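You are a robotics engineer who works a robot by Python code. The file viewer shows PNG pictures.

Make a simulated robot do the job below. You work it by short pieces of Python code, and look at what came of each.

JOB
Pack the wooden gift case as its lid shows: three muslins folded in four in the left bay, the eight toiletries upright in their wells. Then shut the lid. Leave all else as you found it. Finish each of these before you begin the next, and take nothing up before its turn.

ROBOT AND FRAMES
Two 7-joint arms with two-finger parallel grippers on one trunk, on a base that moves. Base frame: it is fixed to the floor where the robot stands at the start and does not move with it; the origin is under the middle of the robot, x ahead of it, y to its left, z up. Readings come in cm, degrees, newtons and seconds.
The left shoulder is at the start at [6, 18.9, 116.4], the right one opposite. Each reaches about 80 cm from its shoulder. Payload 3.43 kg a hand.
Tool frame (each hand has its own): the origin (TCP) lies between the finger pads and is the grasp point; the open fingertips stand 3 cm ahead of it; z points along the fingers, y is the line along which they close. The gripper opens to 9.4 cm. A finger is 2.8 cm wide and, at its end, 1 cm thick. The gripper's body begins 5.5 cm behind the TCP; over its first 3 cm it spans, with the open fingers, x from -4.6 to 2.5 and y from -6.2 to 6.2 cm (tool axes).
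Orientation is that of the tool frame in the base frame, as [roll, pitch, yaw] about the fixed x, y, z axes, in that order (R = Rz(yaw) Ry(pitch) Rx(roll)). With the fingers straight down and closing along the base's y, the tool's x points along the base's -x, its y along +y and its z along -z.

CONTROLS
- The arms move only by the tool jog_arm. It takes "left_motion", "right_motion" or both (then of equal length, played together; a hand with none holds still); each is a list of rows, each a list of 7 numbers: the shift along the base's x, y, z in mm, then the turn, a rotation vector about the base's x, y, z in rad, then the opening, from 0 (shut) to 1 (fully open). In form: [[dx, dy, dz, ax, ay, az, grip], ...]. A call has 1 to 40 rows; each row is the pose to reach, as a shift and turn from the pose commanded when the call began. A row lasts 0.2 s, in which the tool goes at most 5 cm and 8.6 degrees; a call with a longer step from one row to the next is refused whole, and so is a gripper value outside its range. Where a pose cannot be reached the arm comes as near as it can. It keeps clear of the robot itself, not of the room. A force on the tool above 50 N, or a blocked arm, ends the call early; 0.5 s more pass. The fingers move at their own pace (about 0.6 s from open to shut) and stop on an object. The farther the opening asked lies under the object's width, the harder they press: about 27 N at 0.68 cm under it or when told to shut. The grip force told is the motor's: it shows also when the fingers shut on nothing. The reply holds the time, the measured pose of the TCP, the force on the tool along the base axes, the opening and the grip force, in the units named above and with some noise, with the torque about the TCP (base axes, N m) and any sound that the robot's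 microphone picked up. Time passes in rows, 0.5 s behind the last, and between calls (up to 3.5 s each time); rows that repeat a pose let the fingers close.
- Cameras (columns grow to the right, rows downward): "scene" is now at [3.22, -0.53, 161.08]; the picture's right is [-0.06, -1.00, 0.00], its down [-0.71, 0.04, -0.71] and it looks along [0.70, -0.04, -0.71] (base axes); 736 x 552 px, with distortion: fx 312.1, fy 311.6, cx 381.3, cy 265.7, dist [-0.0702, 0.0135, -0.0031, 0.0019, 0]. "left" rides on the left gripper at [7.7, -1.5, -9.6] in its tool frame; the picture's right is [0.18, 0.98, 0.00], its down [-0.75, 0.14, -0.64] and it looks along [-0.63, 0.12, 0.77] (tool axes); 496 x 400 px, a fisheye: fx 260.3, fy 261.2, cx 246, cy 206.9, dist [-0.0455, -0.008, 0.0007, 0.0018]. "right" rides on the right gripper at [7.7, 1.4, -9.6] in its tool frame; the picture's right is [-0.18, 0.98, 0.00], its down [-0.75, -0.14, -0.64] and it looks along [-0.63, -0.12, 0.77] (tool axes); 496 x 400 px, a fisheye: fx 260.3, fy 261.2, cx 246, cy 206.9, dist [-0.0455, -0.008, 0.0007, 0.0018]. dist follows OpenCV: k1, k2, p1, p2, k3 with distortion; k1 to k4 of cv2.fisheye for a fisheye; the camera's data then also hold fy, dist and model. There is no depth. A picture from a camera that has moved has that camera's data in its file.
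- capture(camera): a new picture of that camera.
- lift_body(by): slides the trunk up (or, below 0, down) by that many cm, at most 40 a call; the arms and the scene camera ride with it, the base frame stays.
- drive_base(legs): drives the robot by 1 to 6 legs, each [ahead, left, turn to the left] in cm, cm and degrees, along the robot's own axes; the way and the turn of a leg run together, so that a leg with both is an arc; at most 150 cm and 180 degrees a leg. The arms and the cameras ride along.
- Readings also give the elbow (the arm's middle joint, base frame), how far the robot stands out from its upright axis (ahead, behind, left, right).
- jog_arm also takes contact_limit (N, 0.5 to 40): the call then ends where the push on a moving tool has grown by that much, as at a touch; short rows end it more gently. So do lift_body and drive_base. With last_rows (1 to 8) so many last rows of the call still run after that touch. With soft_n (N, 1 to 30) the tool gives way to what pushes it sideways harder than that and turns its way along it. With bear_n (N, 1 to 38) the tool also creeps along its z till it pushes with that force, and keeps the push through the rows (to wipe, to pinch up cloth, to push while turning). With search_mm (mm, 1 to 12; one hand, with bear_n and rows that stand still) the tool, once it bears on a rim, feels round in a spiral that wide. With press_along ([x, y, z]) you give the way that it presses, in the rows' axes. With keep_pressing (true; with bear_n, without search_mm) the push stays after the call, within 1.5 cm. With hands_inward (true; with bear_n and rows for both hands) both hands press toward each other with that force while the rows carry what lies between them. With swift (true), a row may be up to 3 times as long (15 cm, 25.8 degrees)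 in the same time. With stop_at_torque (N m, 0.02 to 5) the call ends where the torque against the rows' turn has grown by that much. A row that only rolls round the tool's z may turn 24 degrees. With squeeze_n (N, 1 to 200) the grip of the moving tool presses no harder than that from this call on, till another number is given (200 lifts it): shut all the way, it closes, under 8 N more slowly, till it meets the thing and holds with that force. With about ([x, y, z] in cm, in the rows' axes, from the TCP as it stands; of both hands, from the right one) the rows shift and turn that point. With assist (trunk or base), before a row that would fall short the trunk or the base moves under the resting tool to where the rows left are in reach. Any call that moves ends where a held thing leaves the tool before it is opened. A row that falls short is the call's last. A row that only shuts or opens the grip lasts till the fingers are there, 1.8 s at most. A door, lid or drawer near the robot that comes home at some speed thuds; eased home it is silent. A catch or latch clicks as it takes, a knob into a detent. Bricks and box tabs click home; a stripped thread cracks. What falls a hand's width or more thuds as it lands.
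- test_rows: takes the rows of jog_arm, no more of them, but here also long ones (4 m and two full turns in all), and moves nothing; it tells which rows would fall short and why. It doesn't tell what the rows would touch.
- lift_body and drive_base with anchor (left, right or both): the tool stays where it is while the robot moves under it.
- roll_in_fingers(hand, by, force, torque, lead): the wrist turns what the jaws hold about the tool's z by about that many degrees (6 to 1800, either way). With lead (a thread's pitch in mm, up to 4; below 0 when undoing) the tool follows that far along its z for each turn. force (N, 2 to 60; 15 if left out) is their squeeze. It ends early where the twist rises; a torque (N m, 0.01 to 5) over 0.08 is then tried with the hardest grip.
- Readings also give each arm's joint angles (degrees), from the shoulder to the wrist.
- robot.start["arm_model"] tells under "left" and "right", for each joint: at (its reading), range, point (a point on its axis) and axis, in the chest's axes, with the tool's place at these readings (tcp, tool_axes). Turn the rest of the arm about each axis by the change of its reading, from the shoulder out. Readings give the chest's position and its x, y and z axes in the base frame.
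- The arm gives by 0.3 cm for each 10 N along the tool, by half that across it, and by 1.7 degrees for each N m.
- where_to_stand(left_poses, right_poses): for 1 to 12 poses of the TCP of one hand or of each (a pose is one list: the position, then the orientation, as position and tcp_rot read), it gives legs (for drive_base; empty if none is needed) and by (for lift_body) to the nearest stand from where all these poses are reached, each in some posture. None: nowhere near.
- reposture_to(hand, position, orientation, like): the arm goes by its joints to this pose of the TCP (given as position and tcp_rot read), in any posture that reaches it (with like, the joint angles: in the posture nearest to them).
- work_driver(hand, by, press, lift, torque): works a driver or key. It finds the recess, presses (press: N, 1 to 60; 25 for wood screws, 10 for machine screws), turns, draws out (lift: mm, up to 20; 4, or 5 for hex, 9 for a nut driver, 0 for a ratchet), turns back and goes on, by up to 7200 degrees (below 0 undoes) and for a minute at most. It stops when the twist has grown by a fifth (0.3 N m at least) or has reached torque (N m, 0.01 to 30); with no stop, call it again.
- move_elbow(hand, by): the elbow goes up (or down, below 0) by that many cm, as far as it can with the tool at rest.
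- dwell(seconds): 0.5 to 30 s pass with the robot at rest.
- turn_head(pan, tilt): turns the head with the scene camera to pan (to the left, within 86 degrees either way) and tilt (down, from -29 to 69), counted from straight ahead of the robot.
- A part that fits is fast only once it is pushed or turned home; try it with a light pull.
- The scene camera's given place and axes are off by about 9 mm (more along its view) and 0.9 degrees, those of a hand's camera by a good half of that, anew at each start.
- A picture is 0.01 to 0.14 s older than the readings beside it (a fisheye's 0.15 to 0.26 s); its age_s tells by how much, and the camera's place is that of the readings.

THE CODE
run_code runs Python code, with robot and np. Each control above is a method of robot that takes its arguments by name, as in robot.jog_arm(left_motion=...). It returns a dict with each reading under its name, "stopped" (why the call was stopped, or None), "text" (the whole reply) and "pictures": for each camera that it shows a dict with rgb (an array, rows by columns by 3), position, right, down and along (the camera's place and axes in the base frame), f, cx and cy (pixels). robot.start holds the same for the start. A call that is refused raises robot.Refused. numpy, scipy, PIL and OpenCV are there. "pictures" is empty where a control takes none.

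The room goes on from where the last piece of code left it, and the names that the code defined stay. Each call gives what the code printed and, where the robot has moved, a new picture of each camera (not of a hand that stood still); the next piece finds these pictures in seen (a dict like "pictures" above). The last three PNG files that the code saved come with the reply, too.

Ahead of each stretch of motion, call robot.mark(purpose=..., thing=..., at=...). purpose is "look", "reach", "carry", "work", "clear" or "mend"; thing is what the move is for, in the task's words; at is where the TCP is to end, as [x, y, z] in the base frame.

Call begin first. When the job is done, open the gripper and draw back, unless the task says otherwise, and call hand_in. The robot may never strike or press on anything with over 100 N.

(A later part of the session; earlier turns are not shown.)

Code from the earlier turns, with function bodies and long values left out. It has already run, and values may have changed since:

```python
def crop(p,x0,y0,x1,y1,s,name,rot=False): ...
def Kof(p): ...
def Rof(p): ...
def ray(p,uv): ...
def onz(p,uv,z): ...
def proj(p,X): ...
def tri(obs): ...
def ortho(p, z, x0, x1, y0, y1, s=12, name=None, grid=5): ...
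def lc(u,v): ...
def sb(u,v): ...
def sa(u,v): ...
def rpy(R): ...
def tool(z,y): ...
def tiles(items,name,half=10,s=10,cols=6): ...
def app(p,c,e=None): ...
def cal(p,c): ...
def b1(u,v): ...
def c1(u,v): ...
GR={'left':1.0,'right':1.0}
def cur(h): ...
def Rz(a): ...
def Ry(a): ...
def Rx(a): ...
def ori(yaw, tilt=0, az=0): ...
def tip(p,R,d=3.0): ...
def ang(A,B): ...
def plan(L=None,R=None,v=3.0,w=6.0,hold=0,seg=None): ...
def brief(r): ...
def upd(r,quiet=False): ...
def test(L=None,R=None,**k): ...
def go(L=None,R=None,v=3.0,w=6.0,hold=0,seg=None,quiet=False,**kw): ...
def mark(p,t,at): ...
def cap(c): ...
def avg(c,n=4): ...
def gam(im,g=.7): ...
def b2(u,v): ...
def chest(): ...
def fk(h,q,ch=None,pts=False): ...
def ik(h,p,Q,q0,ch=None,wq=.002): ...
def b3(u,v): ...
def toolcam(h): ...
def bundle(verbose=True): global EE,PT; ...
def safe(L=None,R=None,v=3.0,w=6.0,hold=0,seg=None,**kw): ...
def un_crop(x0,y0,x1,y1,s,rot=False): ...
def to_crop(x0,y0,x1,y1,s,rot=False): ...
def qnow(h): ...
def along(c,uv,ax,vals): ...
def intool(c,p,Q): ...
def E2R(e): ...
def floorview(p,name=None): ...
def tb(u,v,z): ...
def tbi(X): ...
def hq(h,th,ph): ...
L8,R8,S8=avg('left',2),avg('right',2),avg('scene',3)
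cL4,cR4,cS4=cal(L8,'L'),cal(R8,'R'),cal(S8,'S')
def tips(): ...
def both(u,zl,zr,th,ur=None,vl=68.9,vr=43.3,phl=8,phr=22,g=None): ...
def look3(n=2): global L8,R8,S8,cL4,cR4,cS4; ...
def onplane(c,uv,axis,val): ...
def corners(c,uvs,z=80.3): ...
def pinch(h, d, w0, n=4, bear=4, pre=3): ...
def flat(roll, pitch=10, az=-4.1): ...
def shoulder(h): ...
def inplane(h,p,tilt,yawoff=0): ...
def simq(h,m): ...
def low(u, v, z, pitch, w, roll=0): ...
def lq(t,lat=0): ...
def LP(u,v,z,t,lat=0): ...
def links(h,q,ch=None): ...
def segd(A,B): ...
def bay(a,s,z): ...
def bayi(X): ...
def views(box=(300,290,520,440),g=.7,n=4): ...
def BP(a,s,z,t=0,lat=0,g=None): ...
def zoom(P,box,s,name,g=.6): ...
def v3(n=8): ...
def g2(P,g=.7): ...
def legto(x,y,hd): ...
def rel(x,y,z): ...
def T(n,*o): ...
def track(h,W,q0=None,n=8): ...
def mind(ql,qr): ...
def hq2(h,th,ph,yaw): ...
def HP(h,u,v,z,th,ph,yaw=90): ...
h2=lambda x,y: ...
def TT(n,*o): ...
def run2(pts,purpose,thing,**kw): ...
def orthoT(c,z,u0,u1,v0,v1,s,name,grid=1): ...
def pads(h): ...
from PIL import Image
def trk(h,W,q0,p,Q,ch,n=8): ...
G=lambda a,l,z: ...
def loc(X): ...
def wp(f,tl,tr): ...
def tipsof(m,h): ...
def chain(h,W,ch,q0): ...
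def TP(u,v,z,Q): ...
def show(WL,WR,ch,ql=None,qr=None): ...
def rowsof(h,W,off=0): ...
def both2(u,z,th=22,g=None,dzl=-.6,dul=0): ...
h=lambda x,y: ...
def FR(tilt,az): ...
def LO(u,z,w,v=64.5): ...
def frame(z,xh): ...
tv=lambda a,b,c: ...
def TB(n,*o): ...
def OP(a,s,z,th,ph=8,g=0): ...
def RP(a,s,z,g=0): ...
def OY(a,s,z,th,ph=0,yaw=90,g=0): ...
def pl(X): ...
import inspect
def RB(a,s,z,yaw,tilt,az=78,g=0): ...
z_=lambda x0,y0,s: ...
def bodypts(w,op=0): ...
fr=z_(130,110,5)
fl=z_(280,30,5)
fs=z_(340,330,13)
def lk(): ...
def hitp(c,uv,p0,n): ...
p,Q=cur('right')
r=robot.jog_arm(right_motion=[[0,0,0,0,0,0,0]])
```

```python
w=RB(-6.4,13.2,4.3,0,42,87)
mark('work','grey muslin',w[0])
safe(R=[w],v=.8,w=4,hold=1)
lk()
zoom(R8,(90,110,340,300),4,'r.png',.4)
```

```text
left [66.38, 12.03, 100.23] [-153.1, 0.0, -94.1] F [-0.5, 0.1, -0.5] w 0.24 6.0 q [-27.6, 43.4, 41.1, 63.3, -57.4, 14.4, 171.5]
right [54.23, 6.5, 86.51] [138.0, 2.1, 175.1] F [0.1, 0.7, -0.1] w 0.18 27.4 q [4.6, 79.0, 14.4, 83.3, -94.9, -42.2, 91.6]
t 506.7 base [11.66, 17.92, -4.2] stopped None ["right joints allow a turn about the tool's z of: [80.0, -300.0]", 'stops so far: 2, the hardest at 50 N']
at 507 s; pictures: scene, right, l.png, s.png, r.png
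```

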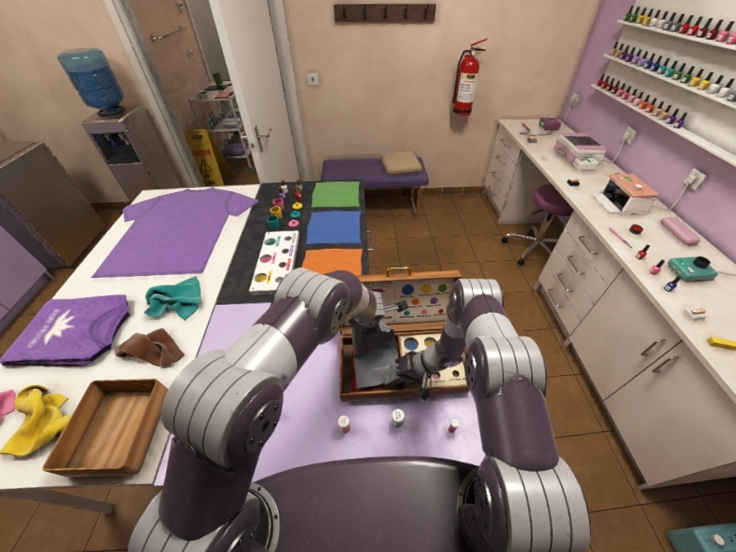

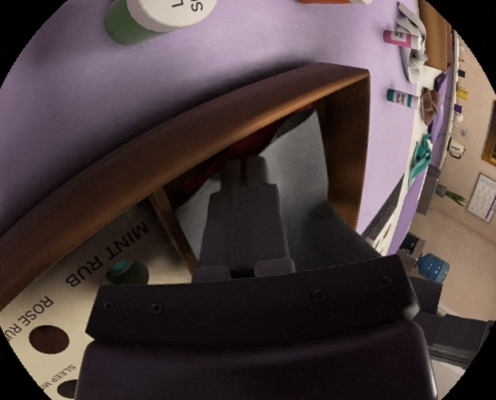

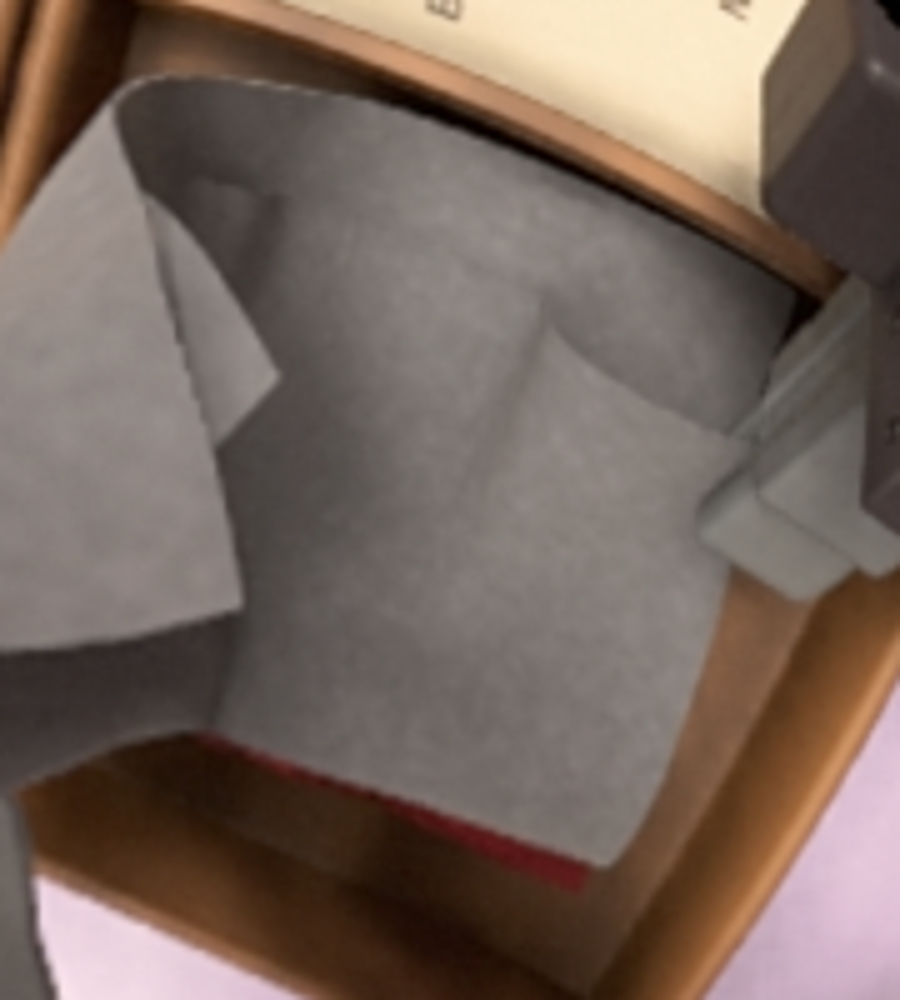

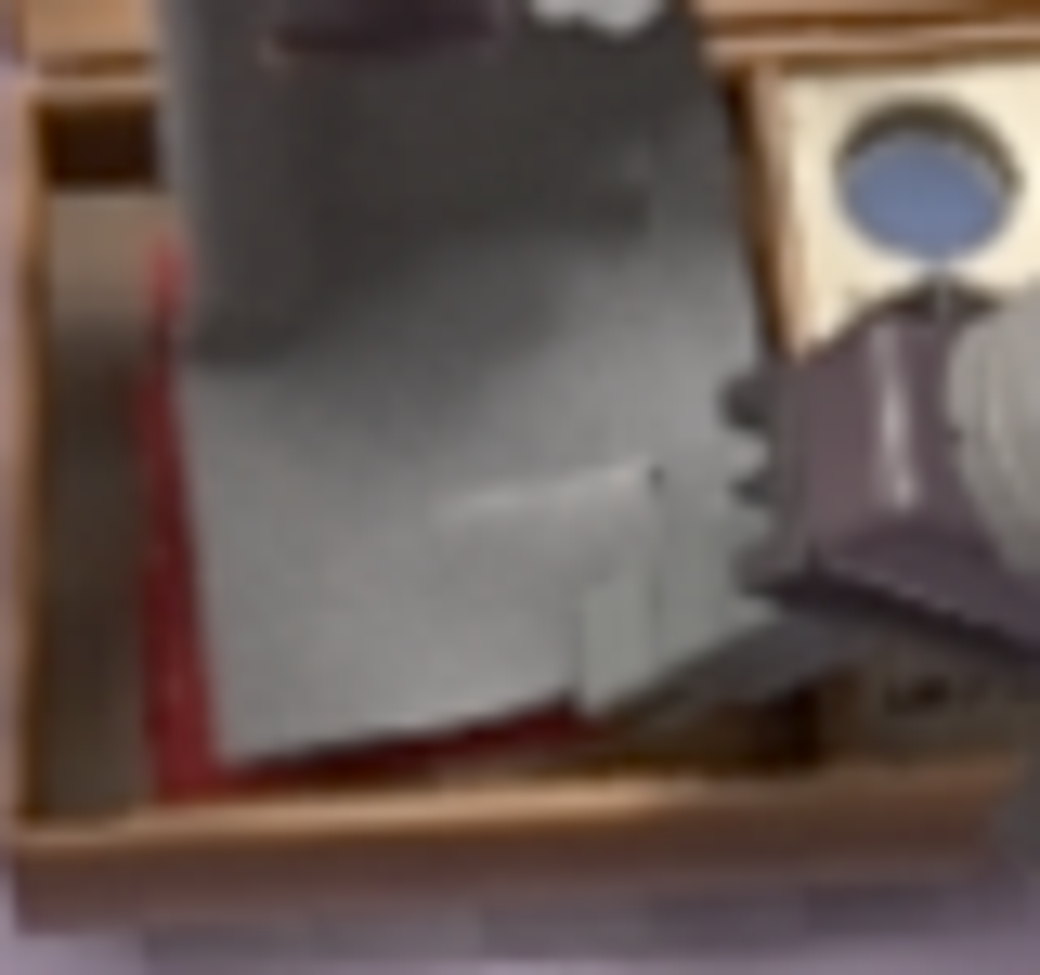

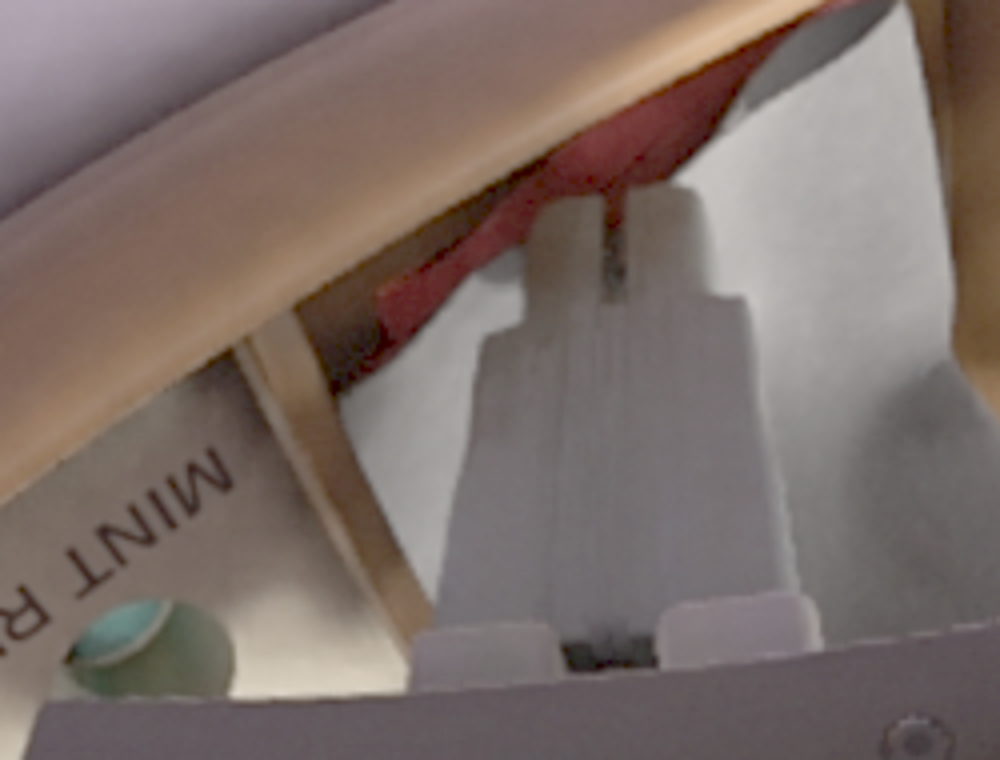

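```python
fl=z_(280,30,5);fs=z_(340,330,13);fr=z_(90,110,4)
TB('spine end',(cL4,fl(610,866)),(cS4,fs(222,768)))
TB('kink',(cL4,fl(550,325)),(cS4,fs(650,462)))
TB('kink2',(cL4,fl(278,200)),(cS4,fs(645,205)))
TB('lower corner',(cL4,fl(797,292)),(cR4,fr(335,400)))
print('lower',[bayi(onz(cL4,fl(*q),82.3)) for q in ((797,292),(620,185),(400,105))])
print('upper',[bayi(onz(cL4,fl(*q),82.8)) for q in ((545,290),(450,255),(280,200))])
TB('upper top corner',(cL4,fl(278,378)),(cS4,fs(620,30)))
im=np.clip((L8['rgb'].astype(float)-45)*2.5,0,255).astype(np.uint8)
Image.fromarray(im).crop((230,25,460,235)).resize((1150,1050),Image.BICUBIC).save('l.png')
zoom(S8,(340,300,430,405),10,'s.png',.6)
```

```text
spine end [-7.4  4.1  2.1] 0.1
kink [-0.9 14.7  3. ] 0.4
kink2 [ 4.7 15.   5.6] 0.5
lower corner [-5.8 17.7  2.2] 3.9
lower [array([-5.7, 18. ,  2.3]), array([-1.4, 18.2,  2.3]), array([ 3.3, 17.8,  2.3])]
upper [array([-0.6, 15.3,  2.8]), array([ 1.4, 15.2,  2.8]), array([ 5. , 14.9,  2.8])]
upper top corner [ 2.9 14.  16.4] 0.1
at 507 s; pictures: l.png, s.png
```

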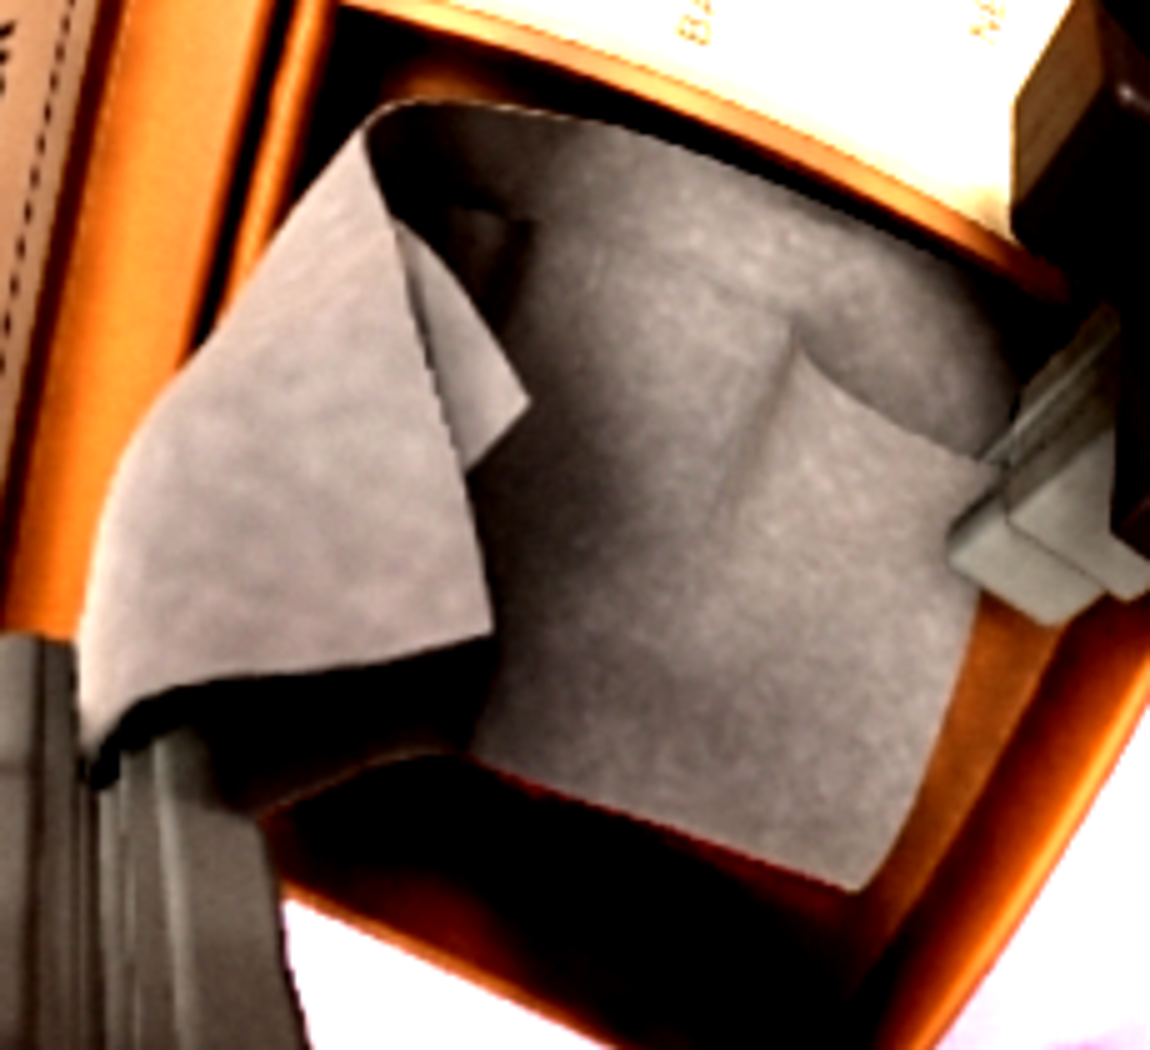

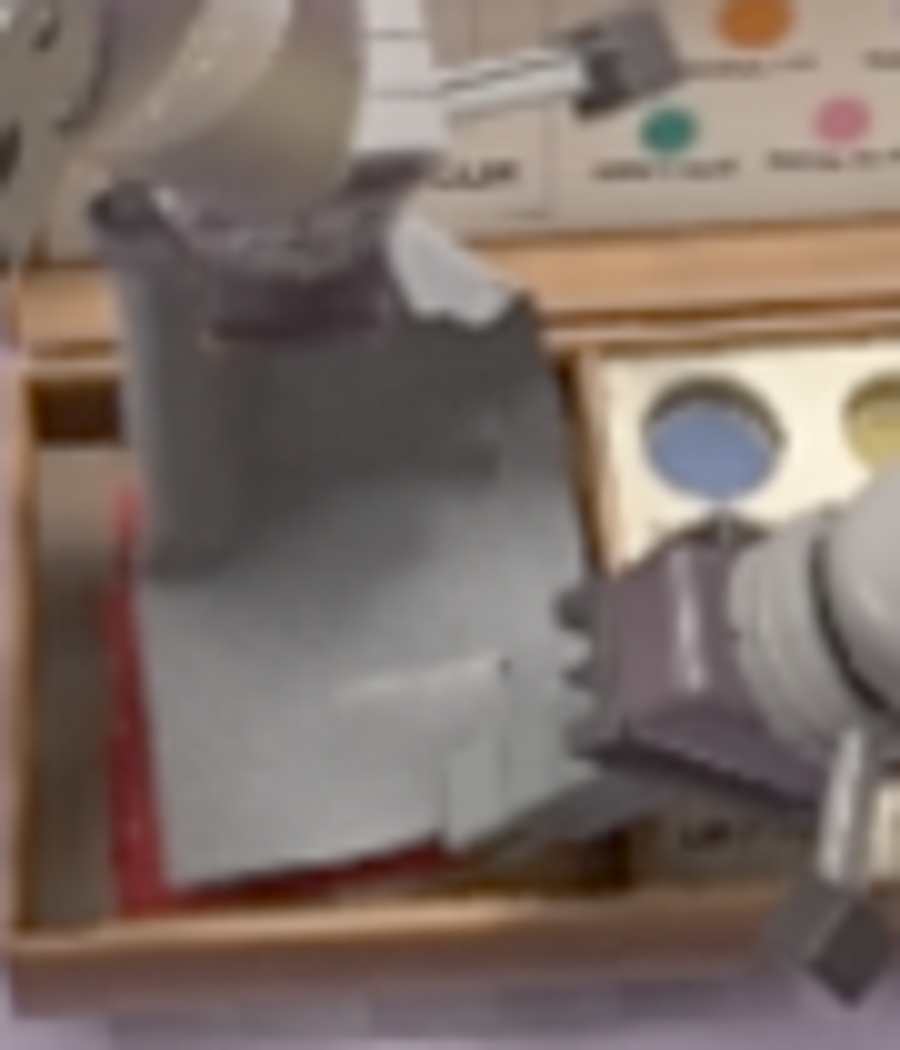

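```python
W=[RB(-7.3,13.0,8.2,0,42,87),RB(-7.5,14.4,7.0,0,38,88),RB(-7.2,14.8,5.0,0,33,88)]
show([OY(6.5,8.8,17.5,27)[:2]]*3,[w[:2] for w in W],chest())
mark('work','grey muslin',W[-1][0])
safe(R=W,v=1.0,w=4,hold=1)
def lk():
    look3(6)
    zoom(R8,(90,90,360,300),4,'r.png',.4)
    im=np.clip((L8['rgb'].astype(float)-25)*1.9,0,255).astype(np.uint8)
    Image.fromarray(im).crop((280,30,460,230)).resize((900,1000),Image.BICUBIC).save('l.png')
    zoom(S8,(340,330,420,405),13,'s.png',.7)
lk()
```

```text
[-28  44  41  63 -57  14 171] 0 [  4  71  16  91 -94 -42  90] 0 17.2
   [-28  44  41  63 -57  14 171] 0 [  5  71  16  91 -96 -38  92] 0 18.5
   [-28  44  41  63 -57  14 171] 0 [  3  73  16  88 -95 -33  93] 0 18.6
left [66.33, 12.07, 100.25] [-153.1, 0.0, -94.1] F [-0.3, 0.0, -0.3] w 0.24 5.8 q [-27.6, 43.2, 41.3, 63.3, -57.6, 14.4, 171.7]
right [53.49, 5.31, 87.6] [147.0, 0.9, 175.8] F [-0.1, 0.6, -0.6] w 0.18 27.6 q [2.6, 73.1, 15.0, 89.0, -95.4, -33.1, 93.5]
t 508.9 base [11.66, 17.92, -4.2] stopped None ["right joints allow a turn about the tool's z of: [80.0, -310.0]", 'stops so far: 2, the hardest at 50 N']
at 509 s; pictures: scene, right, r.png, l.png, s.png
```

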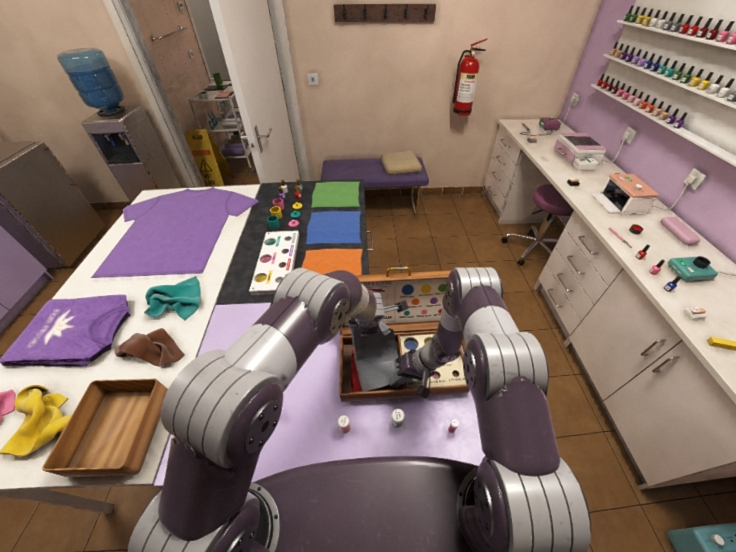

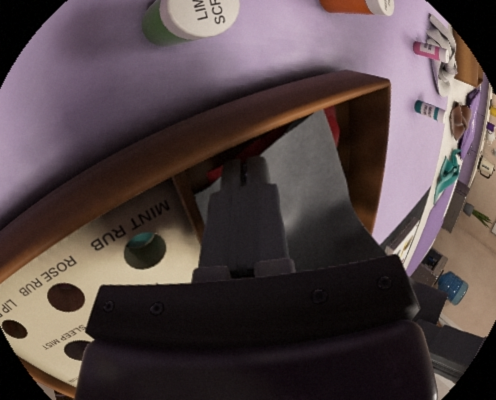

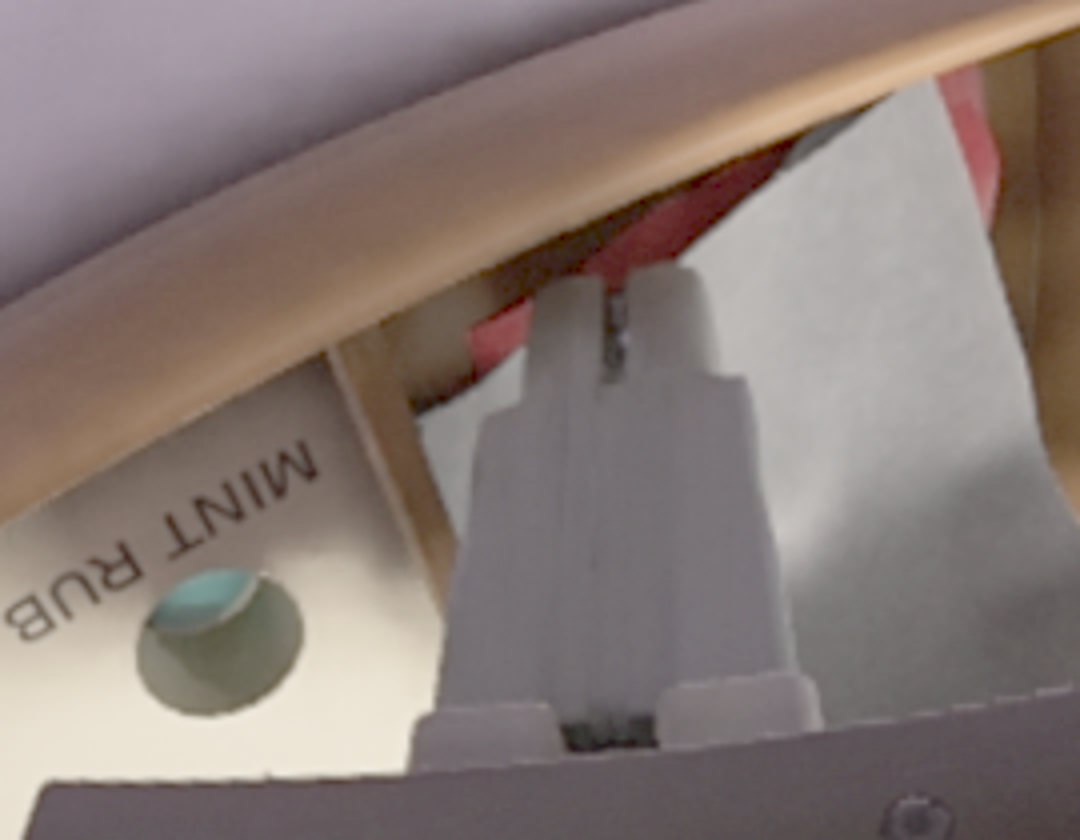

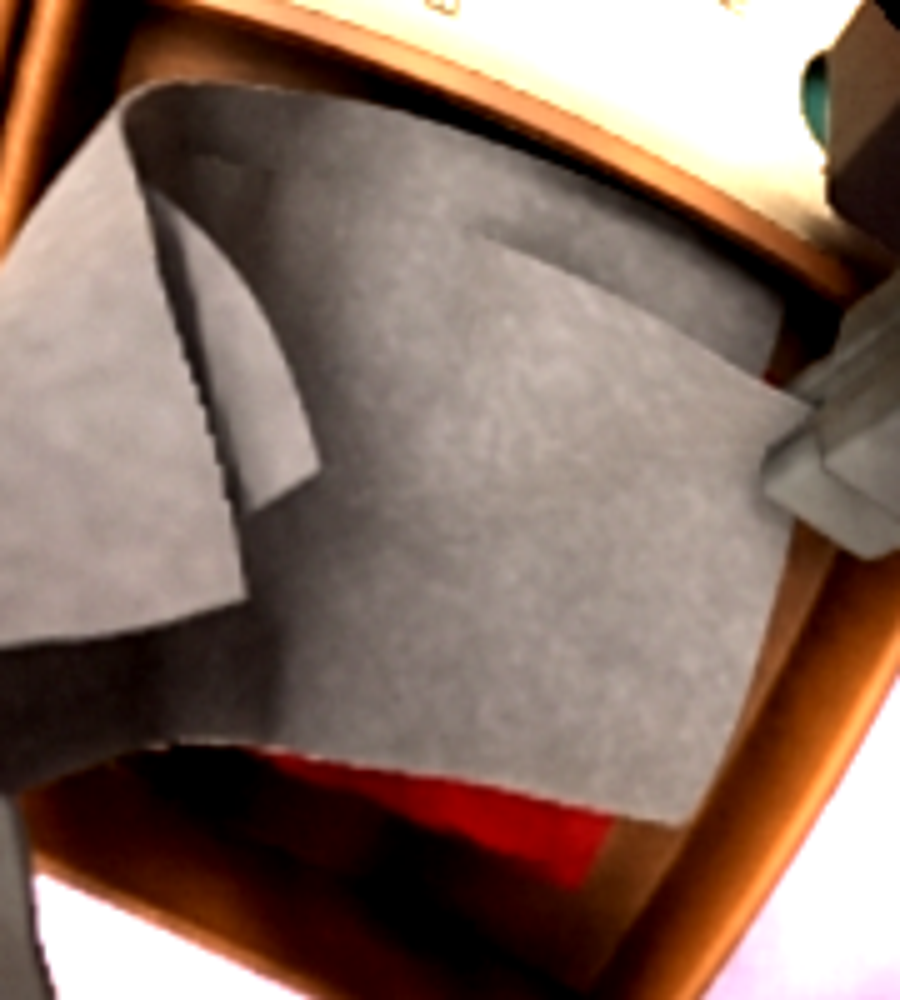

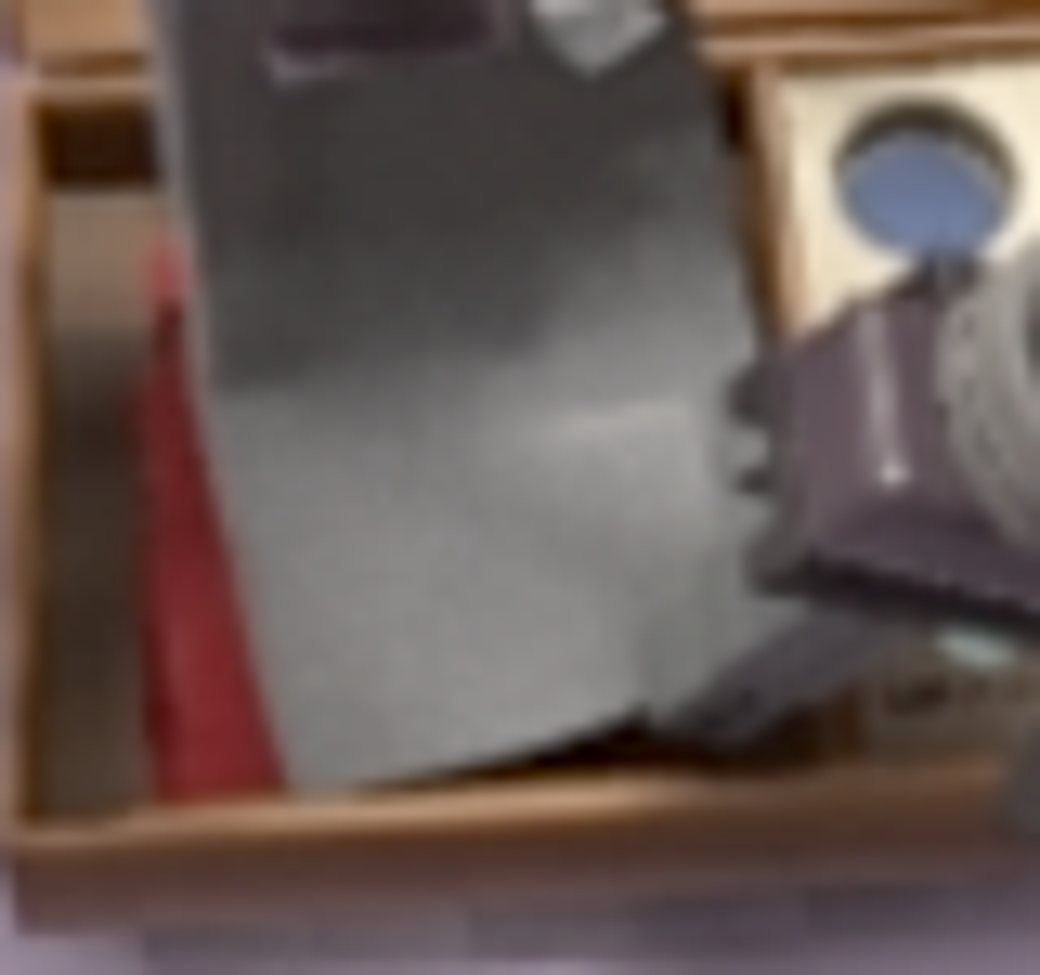

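```python
l=OY(8.6,9.9,14,30);w=RB(-6.6,15.0,4.7,0,33,88)
mark('work','grey muslin',l[0])
safe(L=[l],R=[w],v=1.0,w=4)
mark('clear','grey muslin',RB(-7.5,21,14,0,33,88)[0])
safe(R=[RB(-6.6,15.0,4.7,0,33,88,.12),RB(-6.6,16.9,7.6,0,35,88,.12),RB(-8,22,14,0,38,88,.12)],v=1.8,w=4,seg=[2,2,4])
lk()
```

```text
left [68.26, 10.83, 96.53] [-150.0, -0.2, -94.3] F [-0.3, 0.0, -0.4] w 0.24 5.9 q [-28.2, 49.8, 48.5, 46.5, -59.9, 15.6, 173.7]
right [54.02, 5.02, 87.12] [146.9, 1.2, 175.3] F [0.1, 0.1, -0.1] w 0.18 26.7 q [3.0, 74.3, 14.5, 87.6, -95.8, -33.3, 94.0]
t 510.8 base [11.66, 17.92, -4.2] stopped None ["left joints allow a turn about the tool's z of: [360.0, -30.0]", "right joints allow a turn about the tool's z of: [80.0, -300.0]", 'stops so far: 2, the hardest at 50 N']
left [68.26, 10.81, 96.54] [-150.0, -0.2, -94.3] F [-0.3, 0.2, -0.8] w 0.24 5.7 q [-28.1, 48.1, 52.4, 42.7, -55.2, 16.4, 168.8]
right [52.03, -1.96, 96.46] [142.4, 1.4, 175.8] F [-0.2, 0.4, -0.4] w 1.14 0.0 q [16.5, 60.5, 11.0, 102.2, -111.8, -39.6, 97.0]
t 512.9 base [11.66, 17.92, -4.2] stopped None ["right joints allow a turn about the tool's z of: [70.0, -290.0]", 'stops so far: 2, the hardest at 50 N']
at 513 s; pictures: scene, right, left, r.png, l.png, s.png
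```

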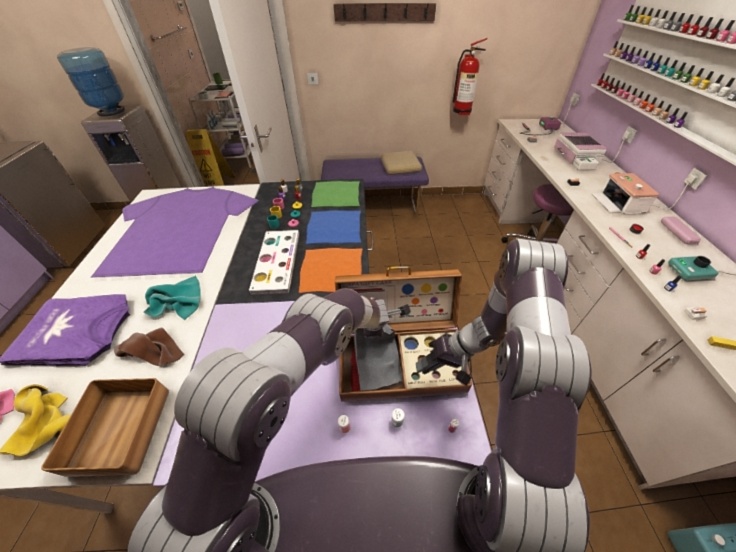

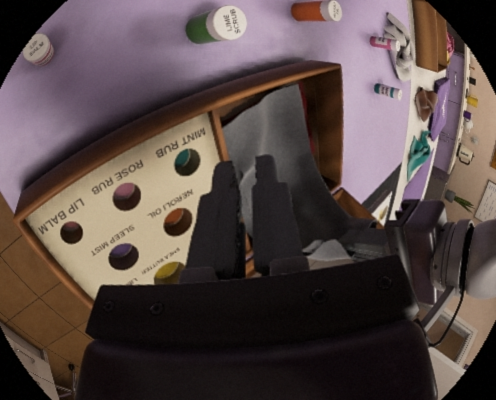

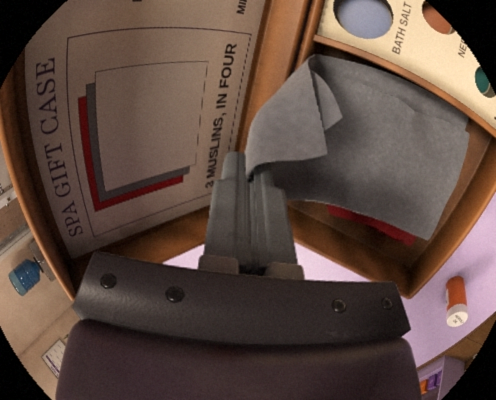

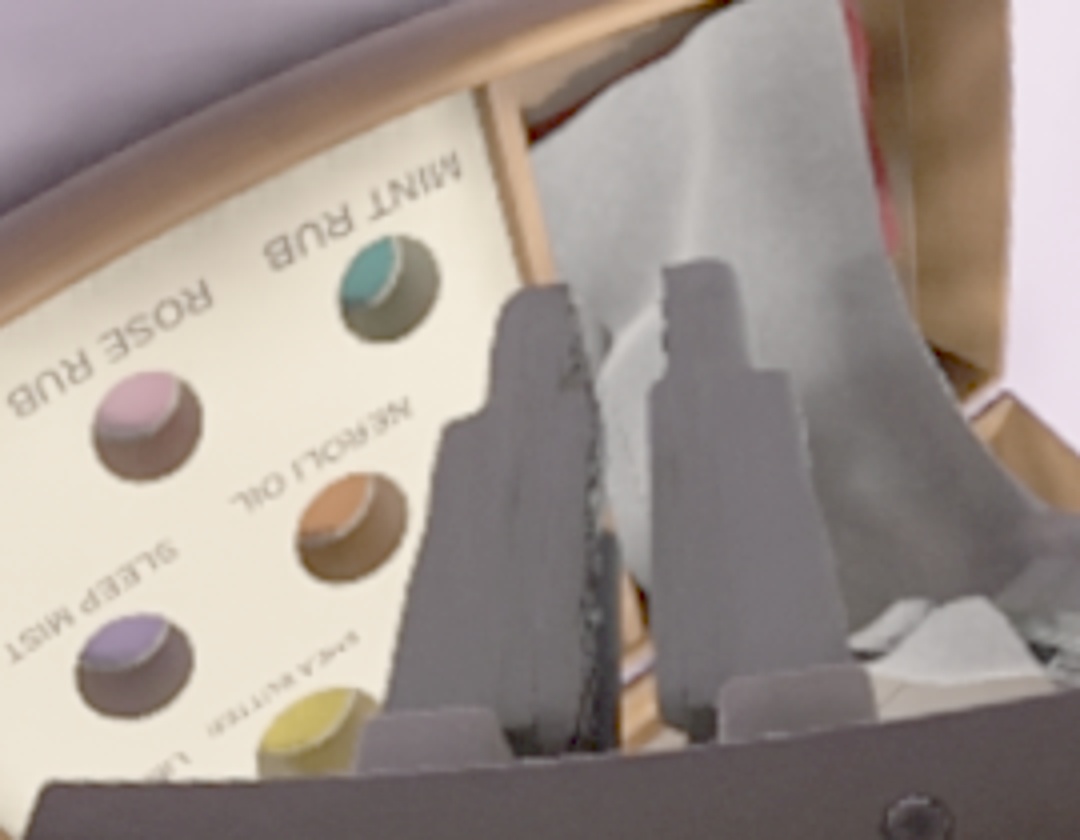

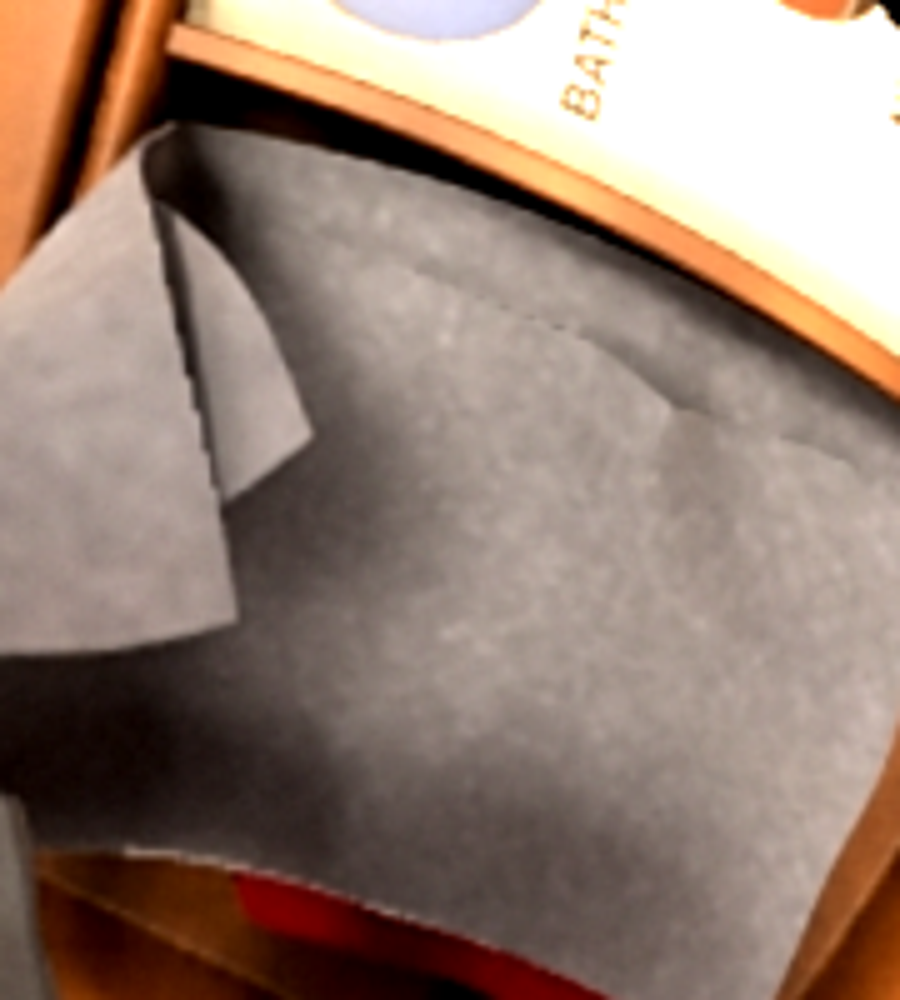

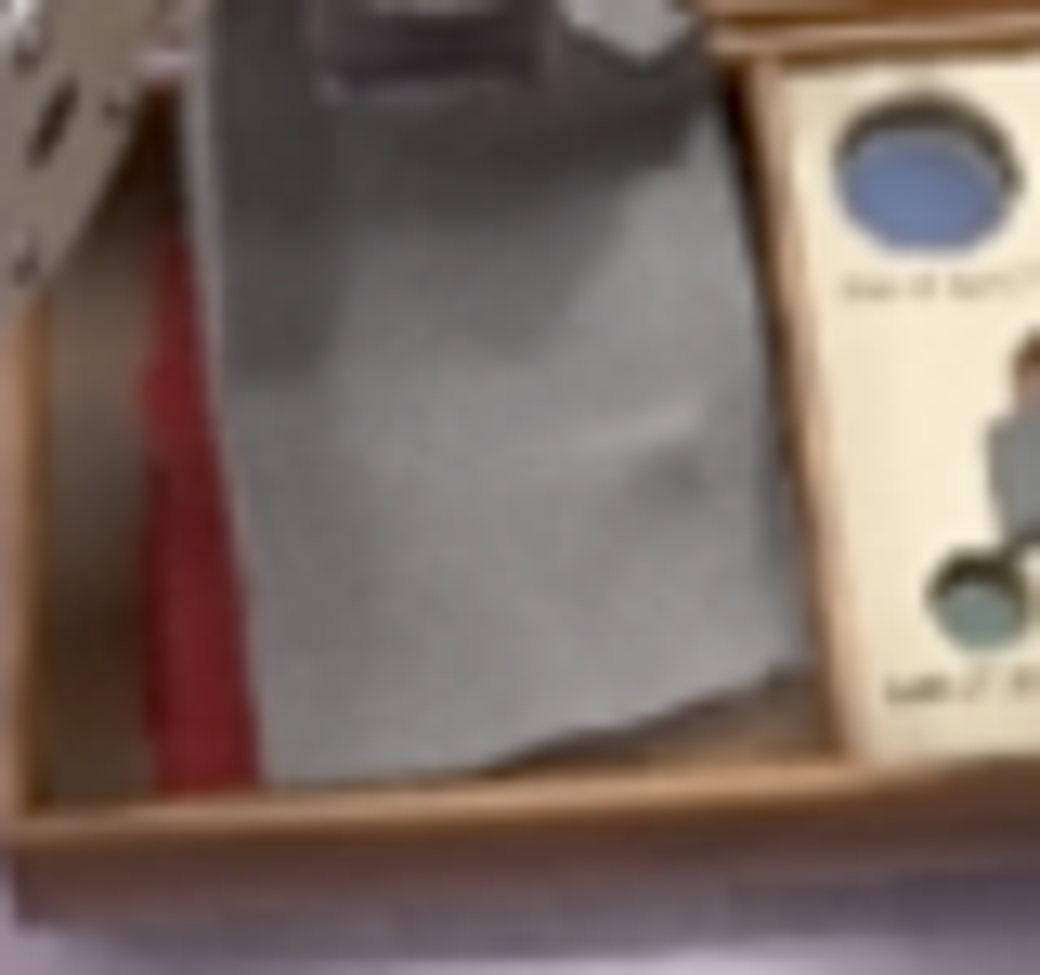

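```python
views((330,290,430,410),.7,6)
zoom(S8,(330,290,430,410),9,'s.png',.6)
zoom(R8,(280,190,420,290),7,'r.png',.5)
fl=z_(280,30,5)
print('spine end',bayi(onz(cL4,(428,240),82.1)),'corner',bayi(onz(cL4,(470,133),82.3)),bayi(onz(cL4,(468,120),82.3)))
print('hem mid',bayi(onz(cL4,(452,190),82.4)))
TB('upper top corner',(cL4,fl(313,436)),(cS4,z_(340,330,13)(645,58)))
print(qnow('left'),chest()[0])
```

```text
spine end [-8.3  5.   2.1] corner [-6.2 16.9  2.3] [-5.5 17.9  2.3]
hem mid [-7.2 11.2  2.4]
upper top corner [ 4.5 14.7 12.4] 1.3
[-28.1  48.1  52.4  42.7 -55.2  16.4 168.8] [ 12.02  17.54 129.75]
at 513 s; pictures: l.png, s.png, r.png
```

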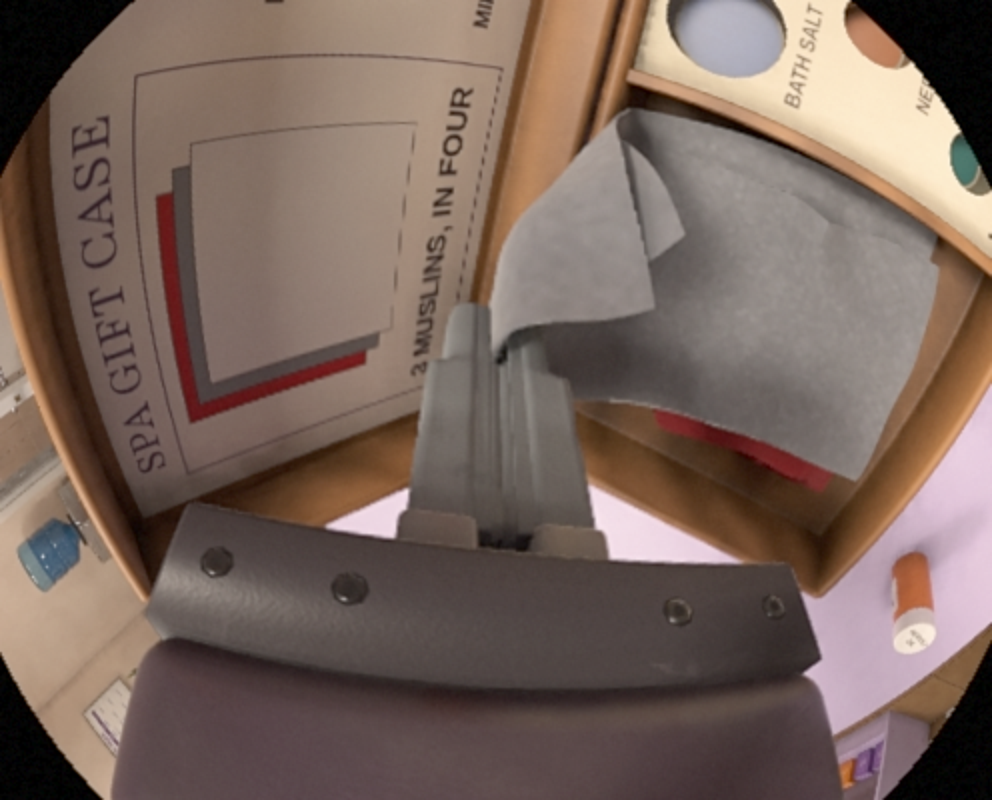

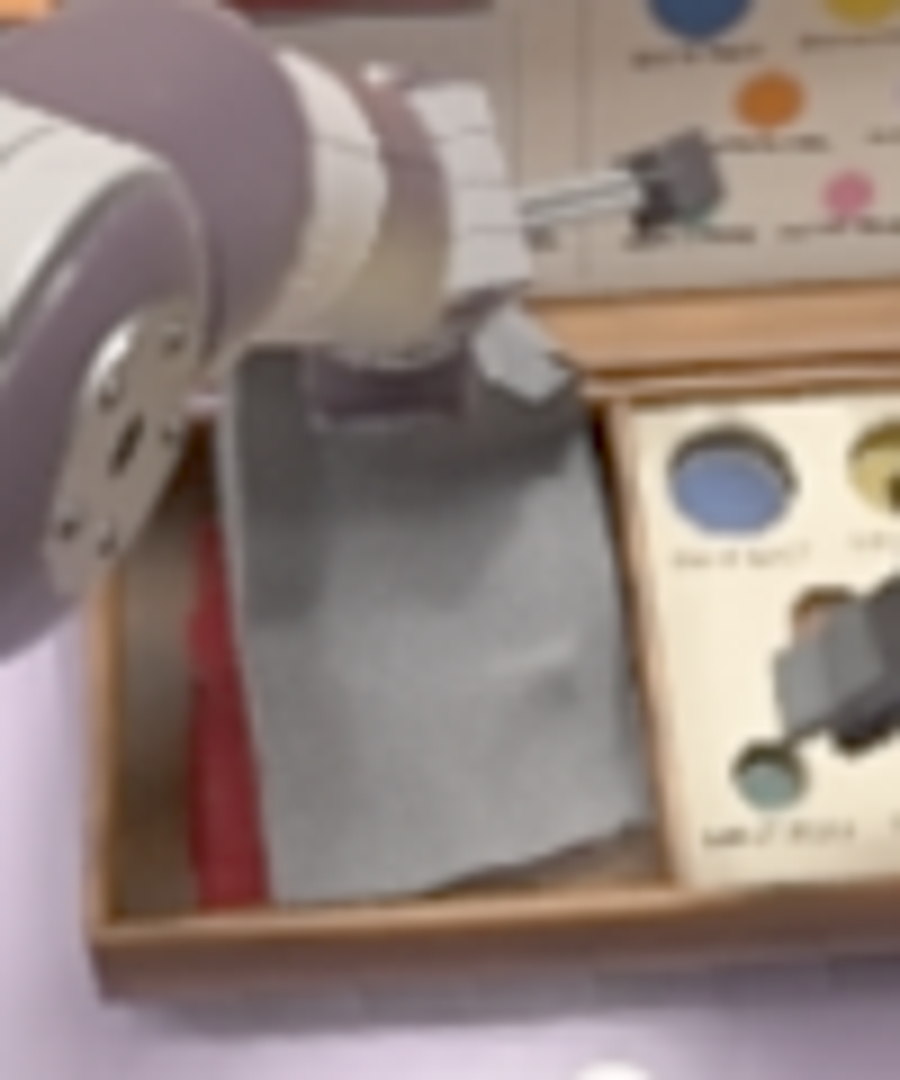

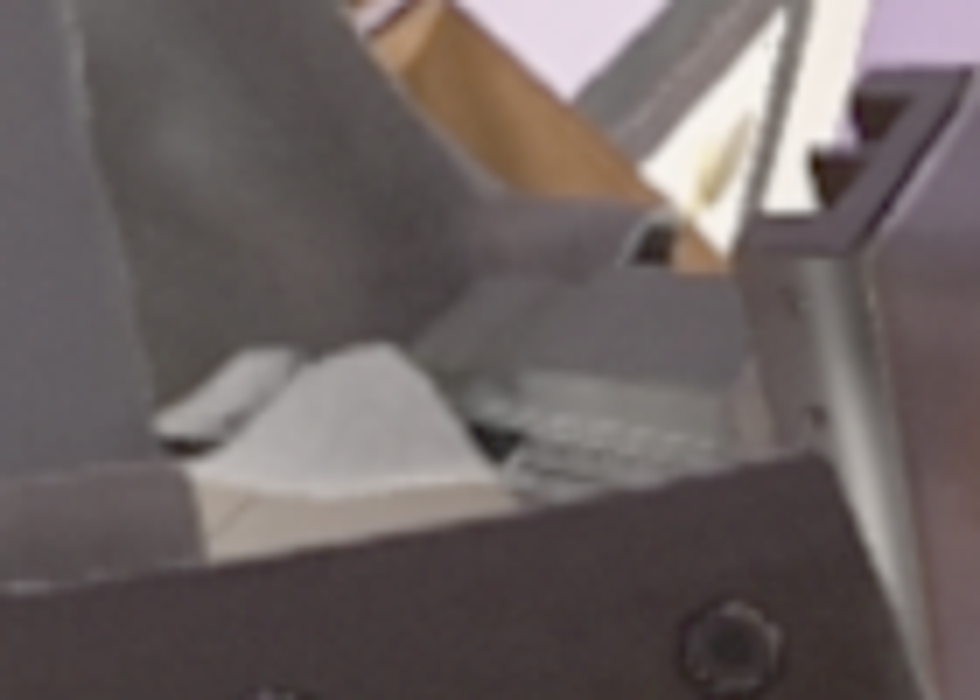

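```python
WL=[OY(8.2,10.1,10.8,31,0,90),OY(4.5,10.5,8.6,33,0,92),OY(0,10.8,7.0,35,0,95),OY(-4.3,11.1,5.3,36,0,97)]
pr,Qr=cur('right')
show([w[:2] for w in WL],[(pr,Qr)]*4,chest())
print(robot.test_rows(**plan(L=WL,v=1.5))['text'])
print(bodypts(WL[-1]),bayi(WL[-1][0]+WL[-1][1]@[7.7,-1.5,-9.6]),bayi(pr+3*Qr[:,2]))
print(bodypts((pr,Qr)))
```

```text
[-29  53  58  32 -58  17 172] 0 [  16   61   11  102 -112  -40   97] 0 18.9
   [-32  51  84   4 -54  21 172] 0 [  16   61   11  102 -112  -40   97] 0 17.0
   [-34  46  92   2 -50  20 172] 2.86 [  16   61   11  102 -112  -40   97] 0 16.3
   [-37  46  95   2 -46  20 172] 5.33 [  16   61   11  102 -112  -40   97] 0 15.7
left hand would fall short: row 7, 8, 9, 10, 11, 12, 13 (row 7: joint 4, 7 at its end (1 is at the shoulder); short by 1.0 cm and 1.0 degrees; another posture of the arm reaches the last pose; with assist the robot looks for a place from which the rows are in reach)
[[ -4.8   5.8  15.5]
 [-14.7   7.3   8.2]
 [ -4.1  12.8  16. ]
 [-14.   14.3   8.7]] [-9.7 18.6 16.9] [-8.1 21.9 14.1]
[[ -3.6  32.1  17.1]
 [ -3.7  22.2  24.7]
 [-10.7  32.   17. ]
 [-10.8  22.2  24.5]]
at 513 s; pictures: scene
```

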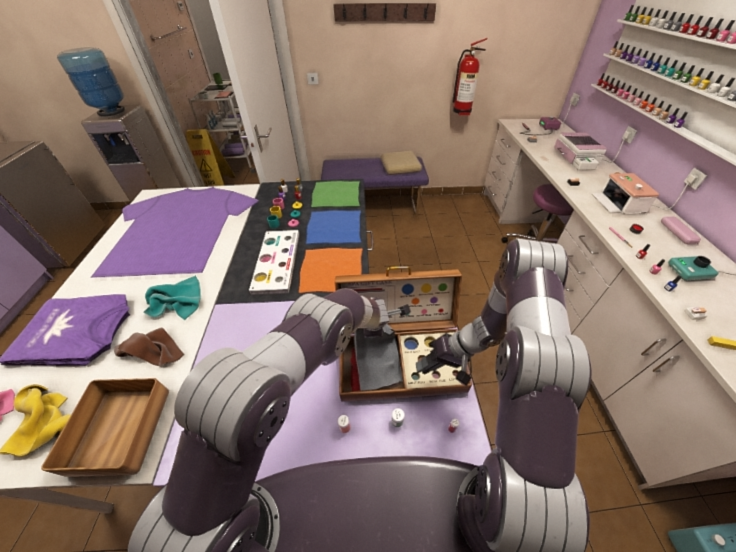

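```python
c=chest()
for dz in (0,4,8):
  c2=(c[0]-[0,0,dz],c[1])
  for th,ph,yw in ((25,0,95),(30,0,90),(30,-6,95),(35,-10,95),(30,-12,97),(20,-6,97),(35,6,95),(45,0,92)):
    W=[OY(8.6,9.9,14,30),OY(8.2,10.1,10.8,30,ph/4,90),OY(4.5,10.5,8.6,(30+th)/2,ph/2,90+(yw-90)/3),OY(0,10.8,7.0,th,ph*.8,90+(yw-90)*.7),OY(-4.3,11.1,5.3,th,ph,yw)]
    q0,e=ik('left',*W[0][:2],qnow('left'),c2)
    o=chain('left',[w[:2] for w in W],c2,q0);print(dz,th,ph,yw,o[2][0].astype(int),o[-1][0].astype(int),max(x[1] for x in o))
```

```text
0 25 0 95 [-31  51  64  30 -54  17 172] [-38  45  95   4 -44  21 172] 0.21
0 30 0 90 [-31  50  73  20 -56  18 172] [-38  47  95   2 -50  22 172] 1.82
0 30 -6 95 [-30  48  75  20 -55  14 172] [-35  46  95   5 -47  13 172] 2.44
0 35 -10 95 [-30  48  84  10 -56  13 172] [-33  49  95   2 -50   8 172] 4.49
0 30 -12 97 [-28  47  76  21 -55  10 172] [-31  43  95  12 -48   3 172] 2.48
0 20 -6 97 [-29  53  54  43 -53  11 171] [-33  43  79  32 -44   8 172] 0
0 35 6 95 [-33  52  80   5 -53  25 172] [-39  48  92   2 -46  28 172] 5.1
0 45 0 92 [-32  51  85   2 -57  21 172] [-37  46  95   2 -53  20 172] 8.91
4 25 0 95 [-31  43  62  40 -54  17 172] [-38  33  95  17 -44  21 172] 0.35
4 30 0 90 [-31  40  72  30 -56  18 172] [-38  35  95  14 -50  22 172] 2.02
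4 30 -6 95 [-30  39  75  30 -55  14 172] [-34  31  95  20 -48  12 172] 2.56
4 35 -10 95 [-30  37  85  20 -56  13 172] [-32  32  95  20 -51   6 172] 4.69
4 30 -12 97 [-28  38  75  32 -55  10 172] [-31  29  95  26 -49   2 172] 2.51
4 20 -6 97 [-29  46  53  50 -50  12 168] [-33  34  77  43 -44   8 172] 0
4 35 6 95 [-33  41  82  15 -53  25 172] [-41  41  95   2 -45  32 172] 4.37
4 45 0 92 [-33  40  93   2 -56  22 172] [-39  42  95   2 -52  25 172] 8.4
8 25 0 95 [-31  37  57  51 -53  17 171] [-38  21  95  27 -44  22 172] 0.06
8 30 0 90 [-31  33  68  42 -56  18 172] [-38  22  95  26 -50  22 172] 1.77
8 30 -6 95 [-30  32  70  42 -55  14 172] [-35  19  95  32 -48  12 172] 2.23
8 35 -10 95 [-30  28  82  32 -56  13 172] [-32  19  95  33 -51   6 172] 4.36
8 30 -12 97 [-28  31  71  43 -55  10 172] [-31  18  95  37 -48   3 172] 2.12
8 20 -6 97 [-29  39  51  57 -44  13 162] [-33  27  72  55 -44   8 172] 0
8 35 6 95 [-33  32  80  26 -53  25 172] [-41  32  95   9 -45  35 172] 4.3
8 45 0 92 [-33  29  95  10 -56  23 172] [-40  35  95   6 -51  29 172] 8.36
at 513 s; pictures: none, as the robot has not moved
```

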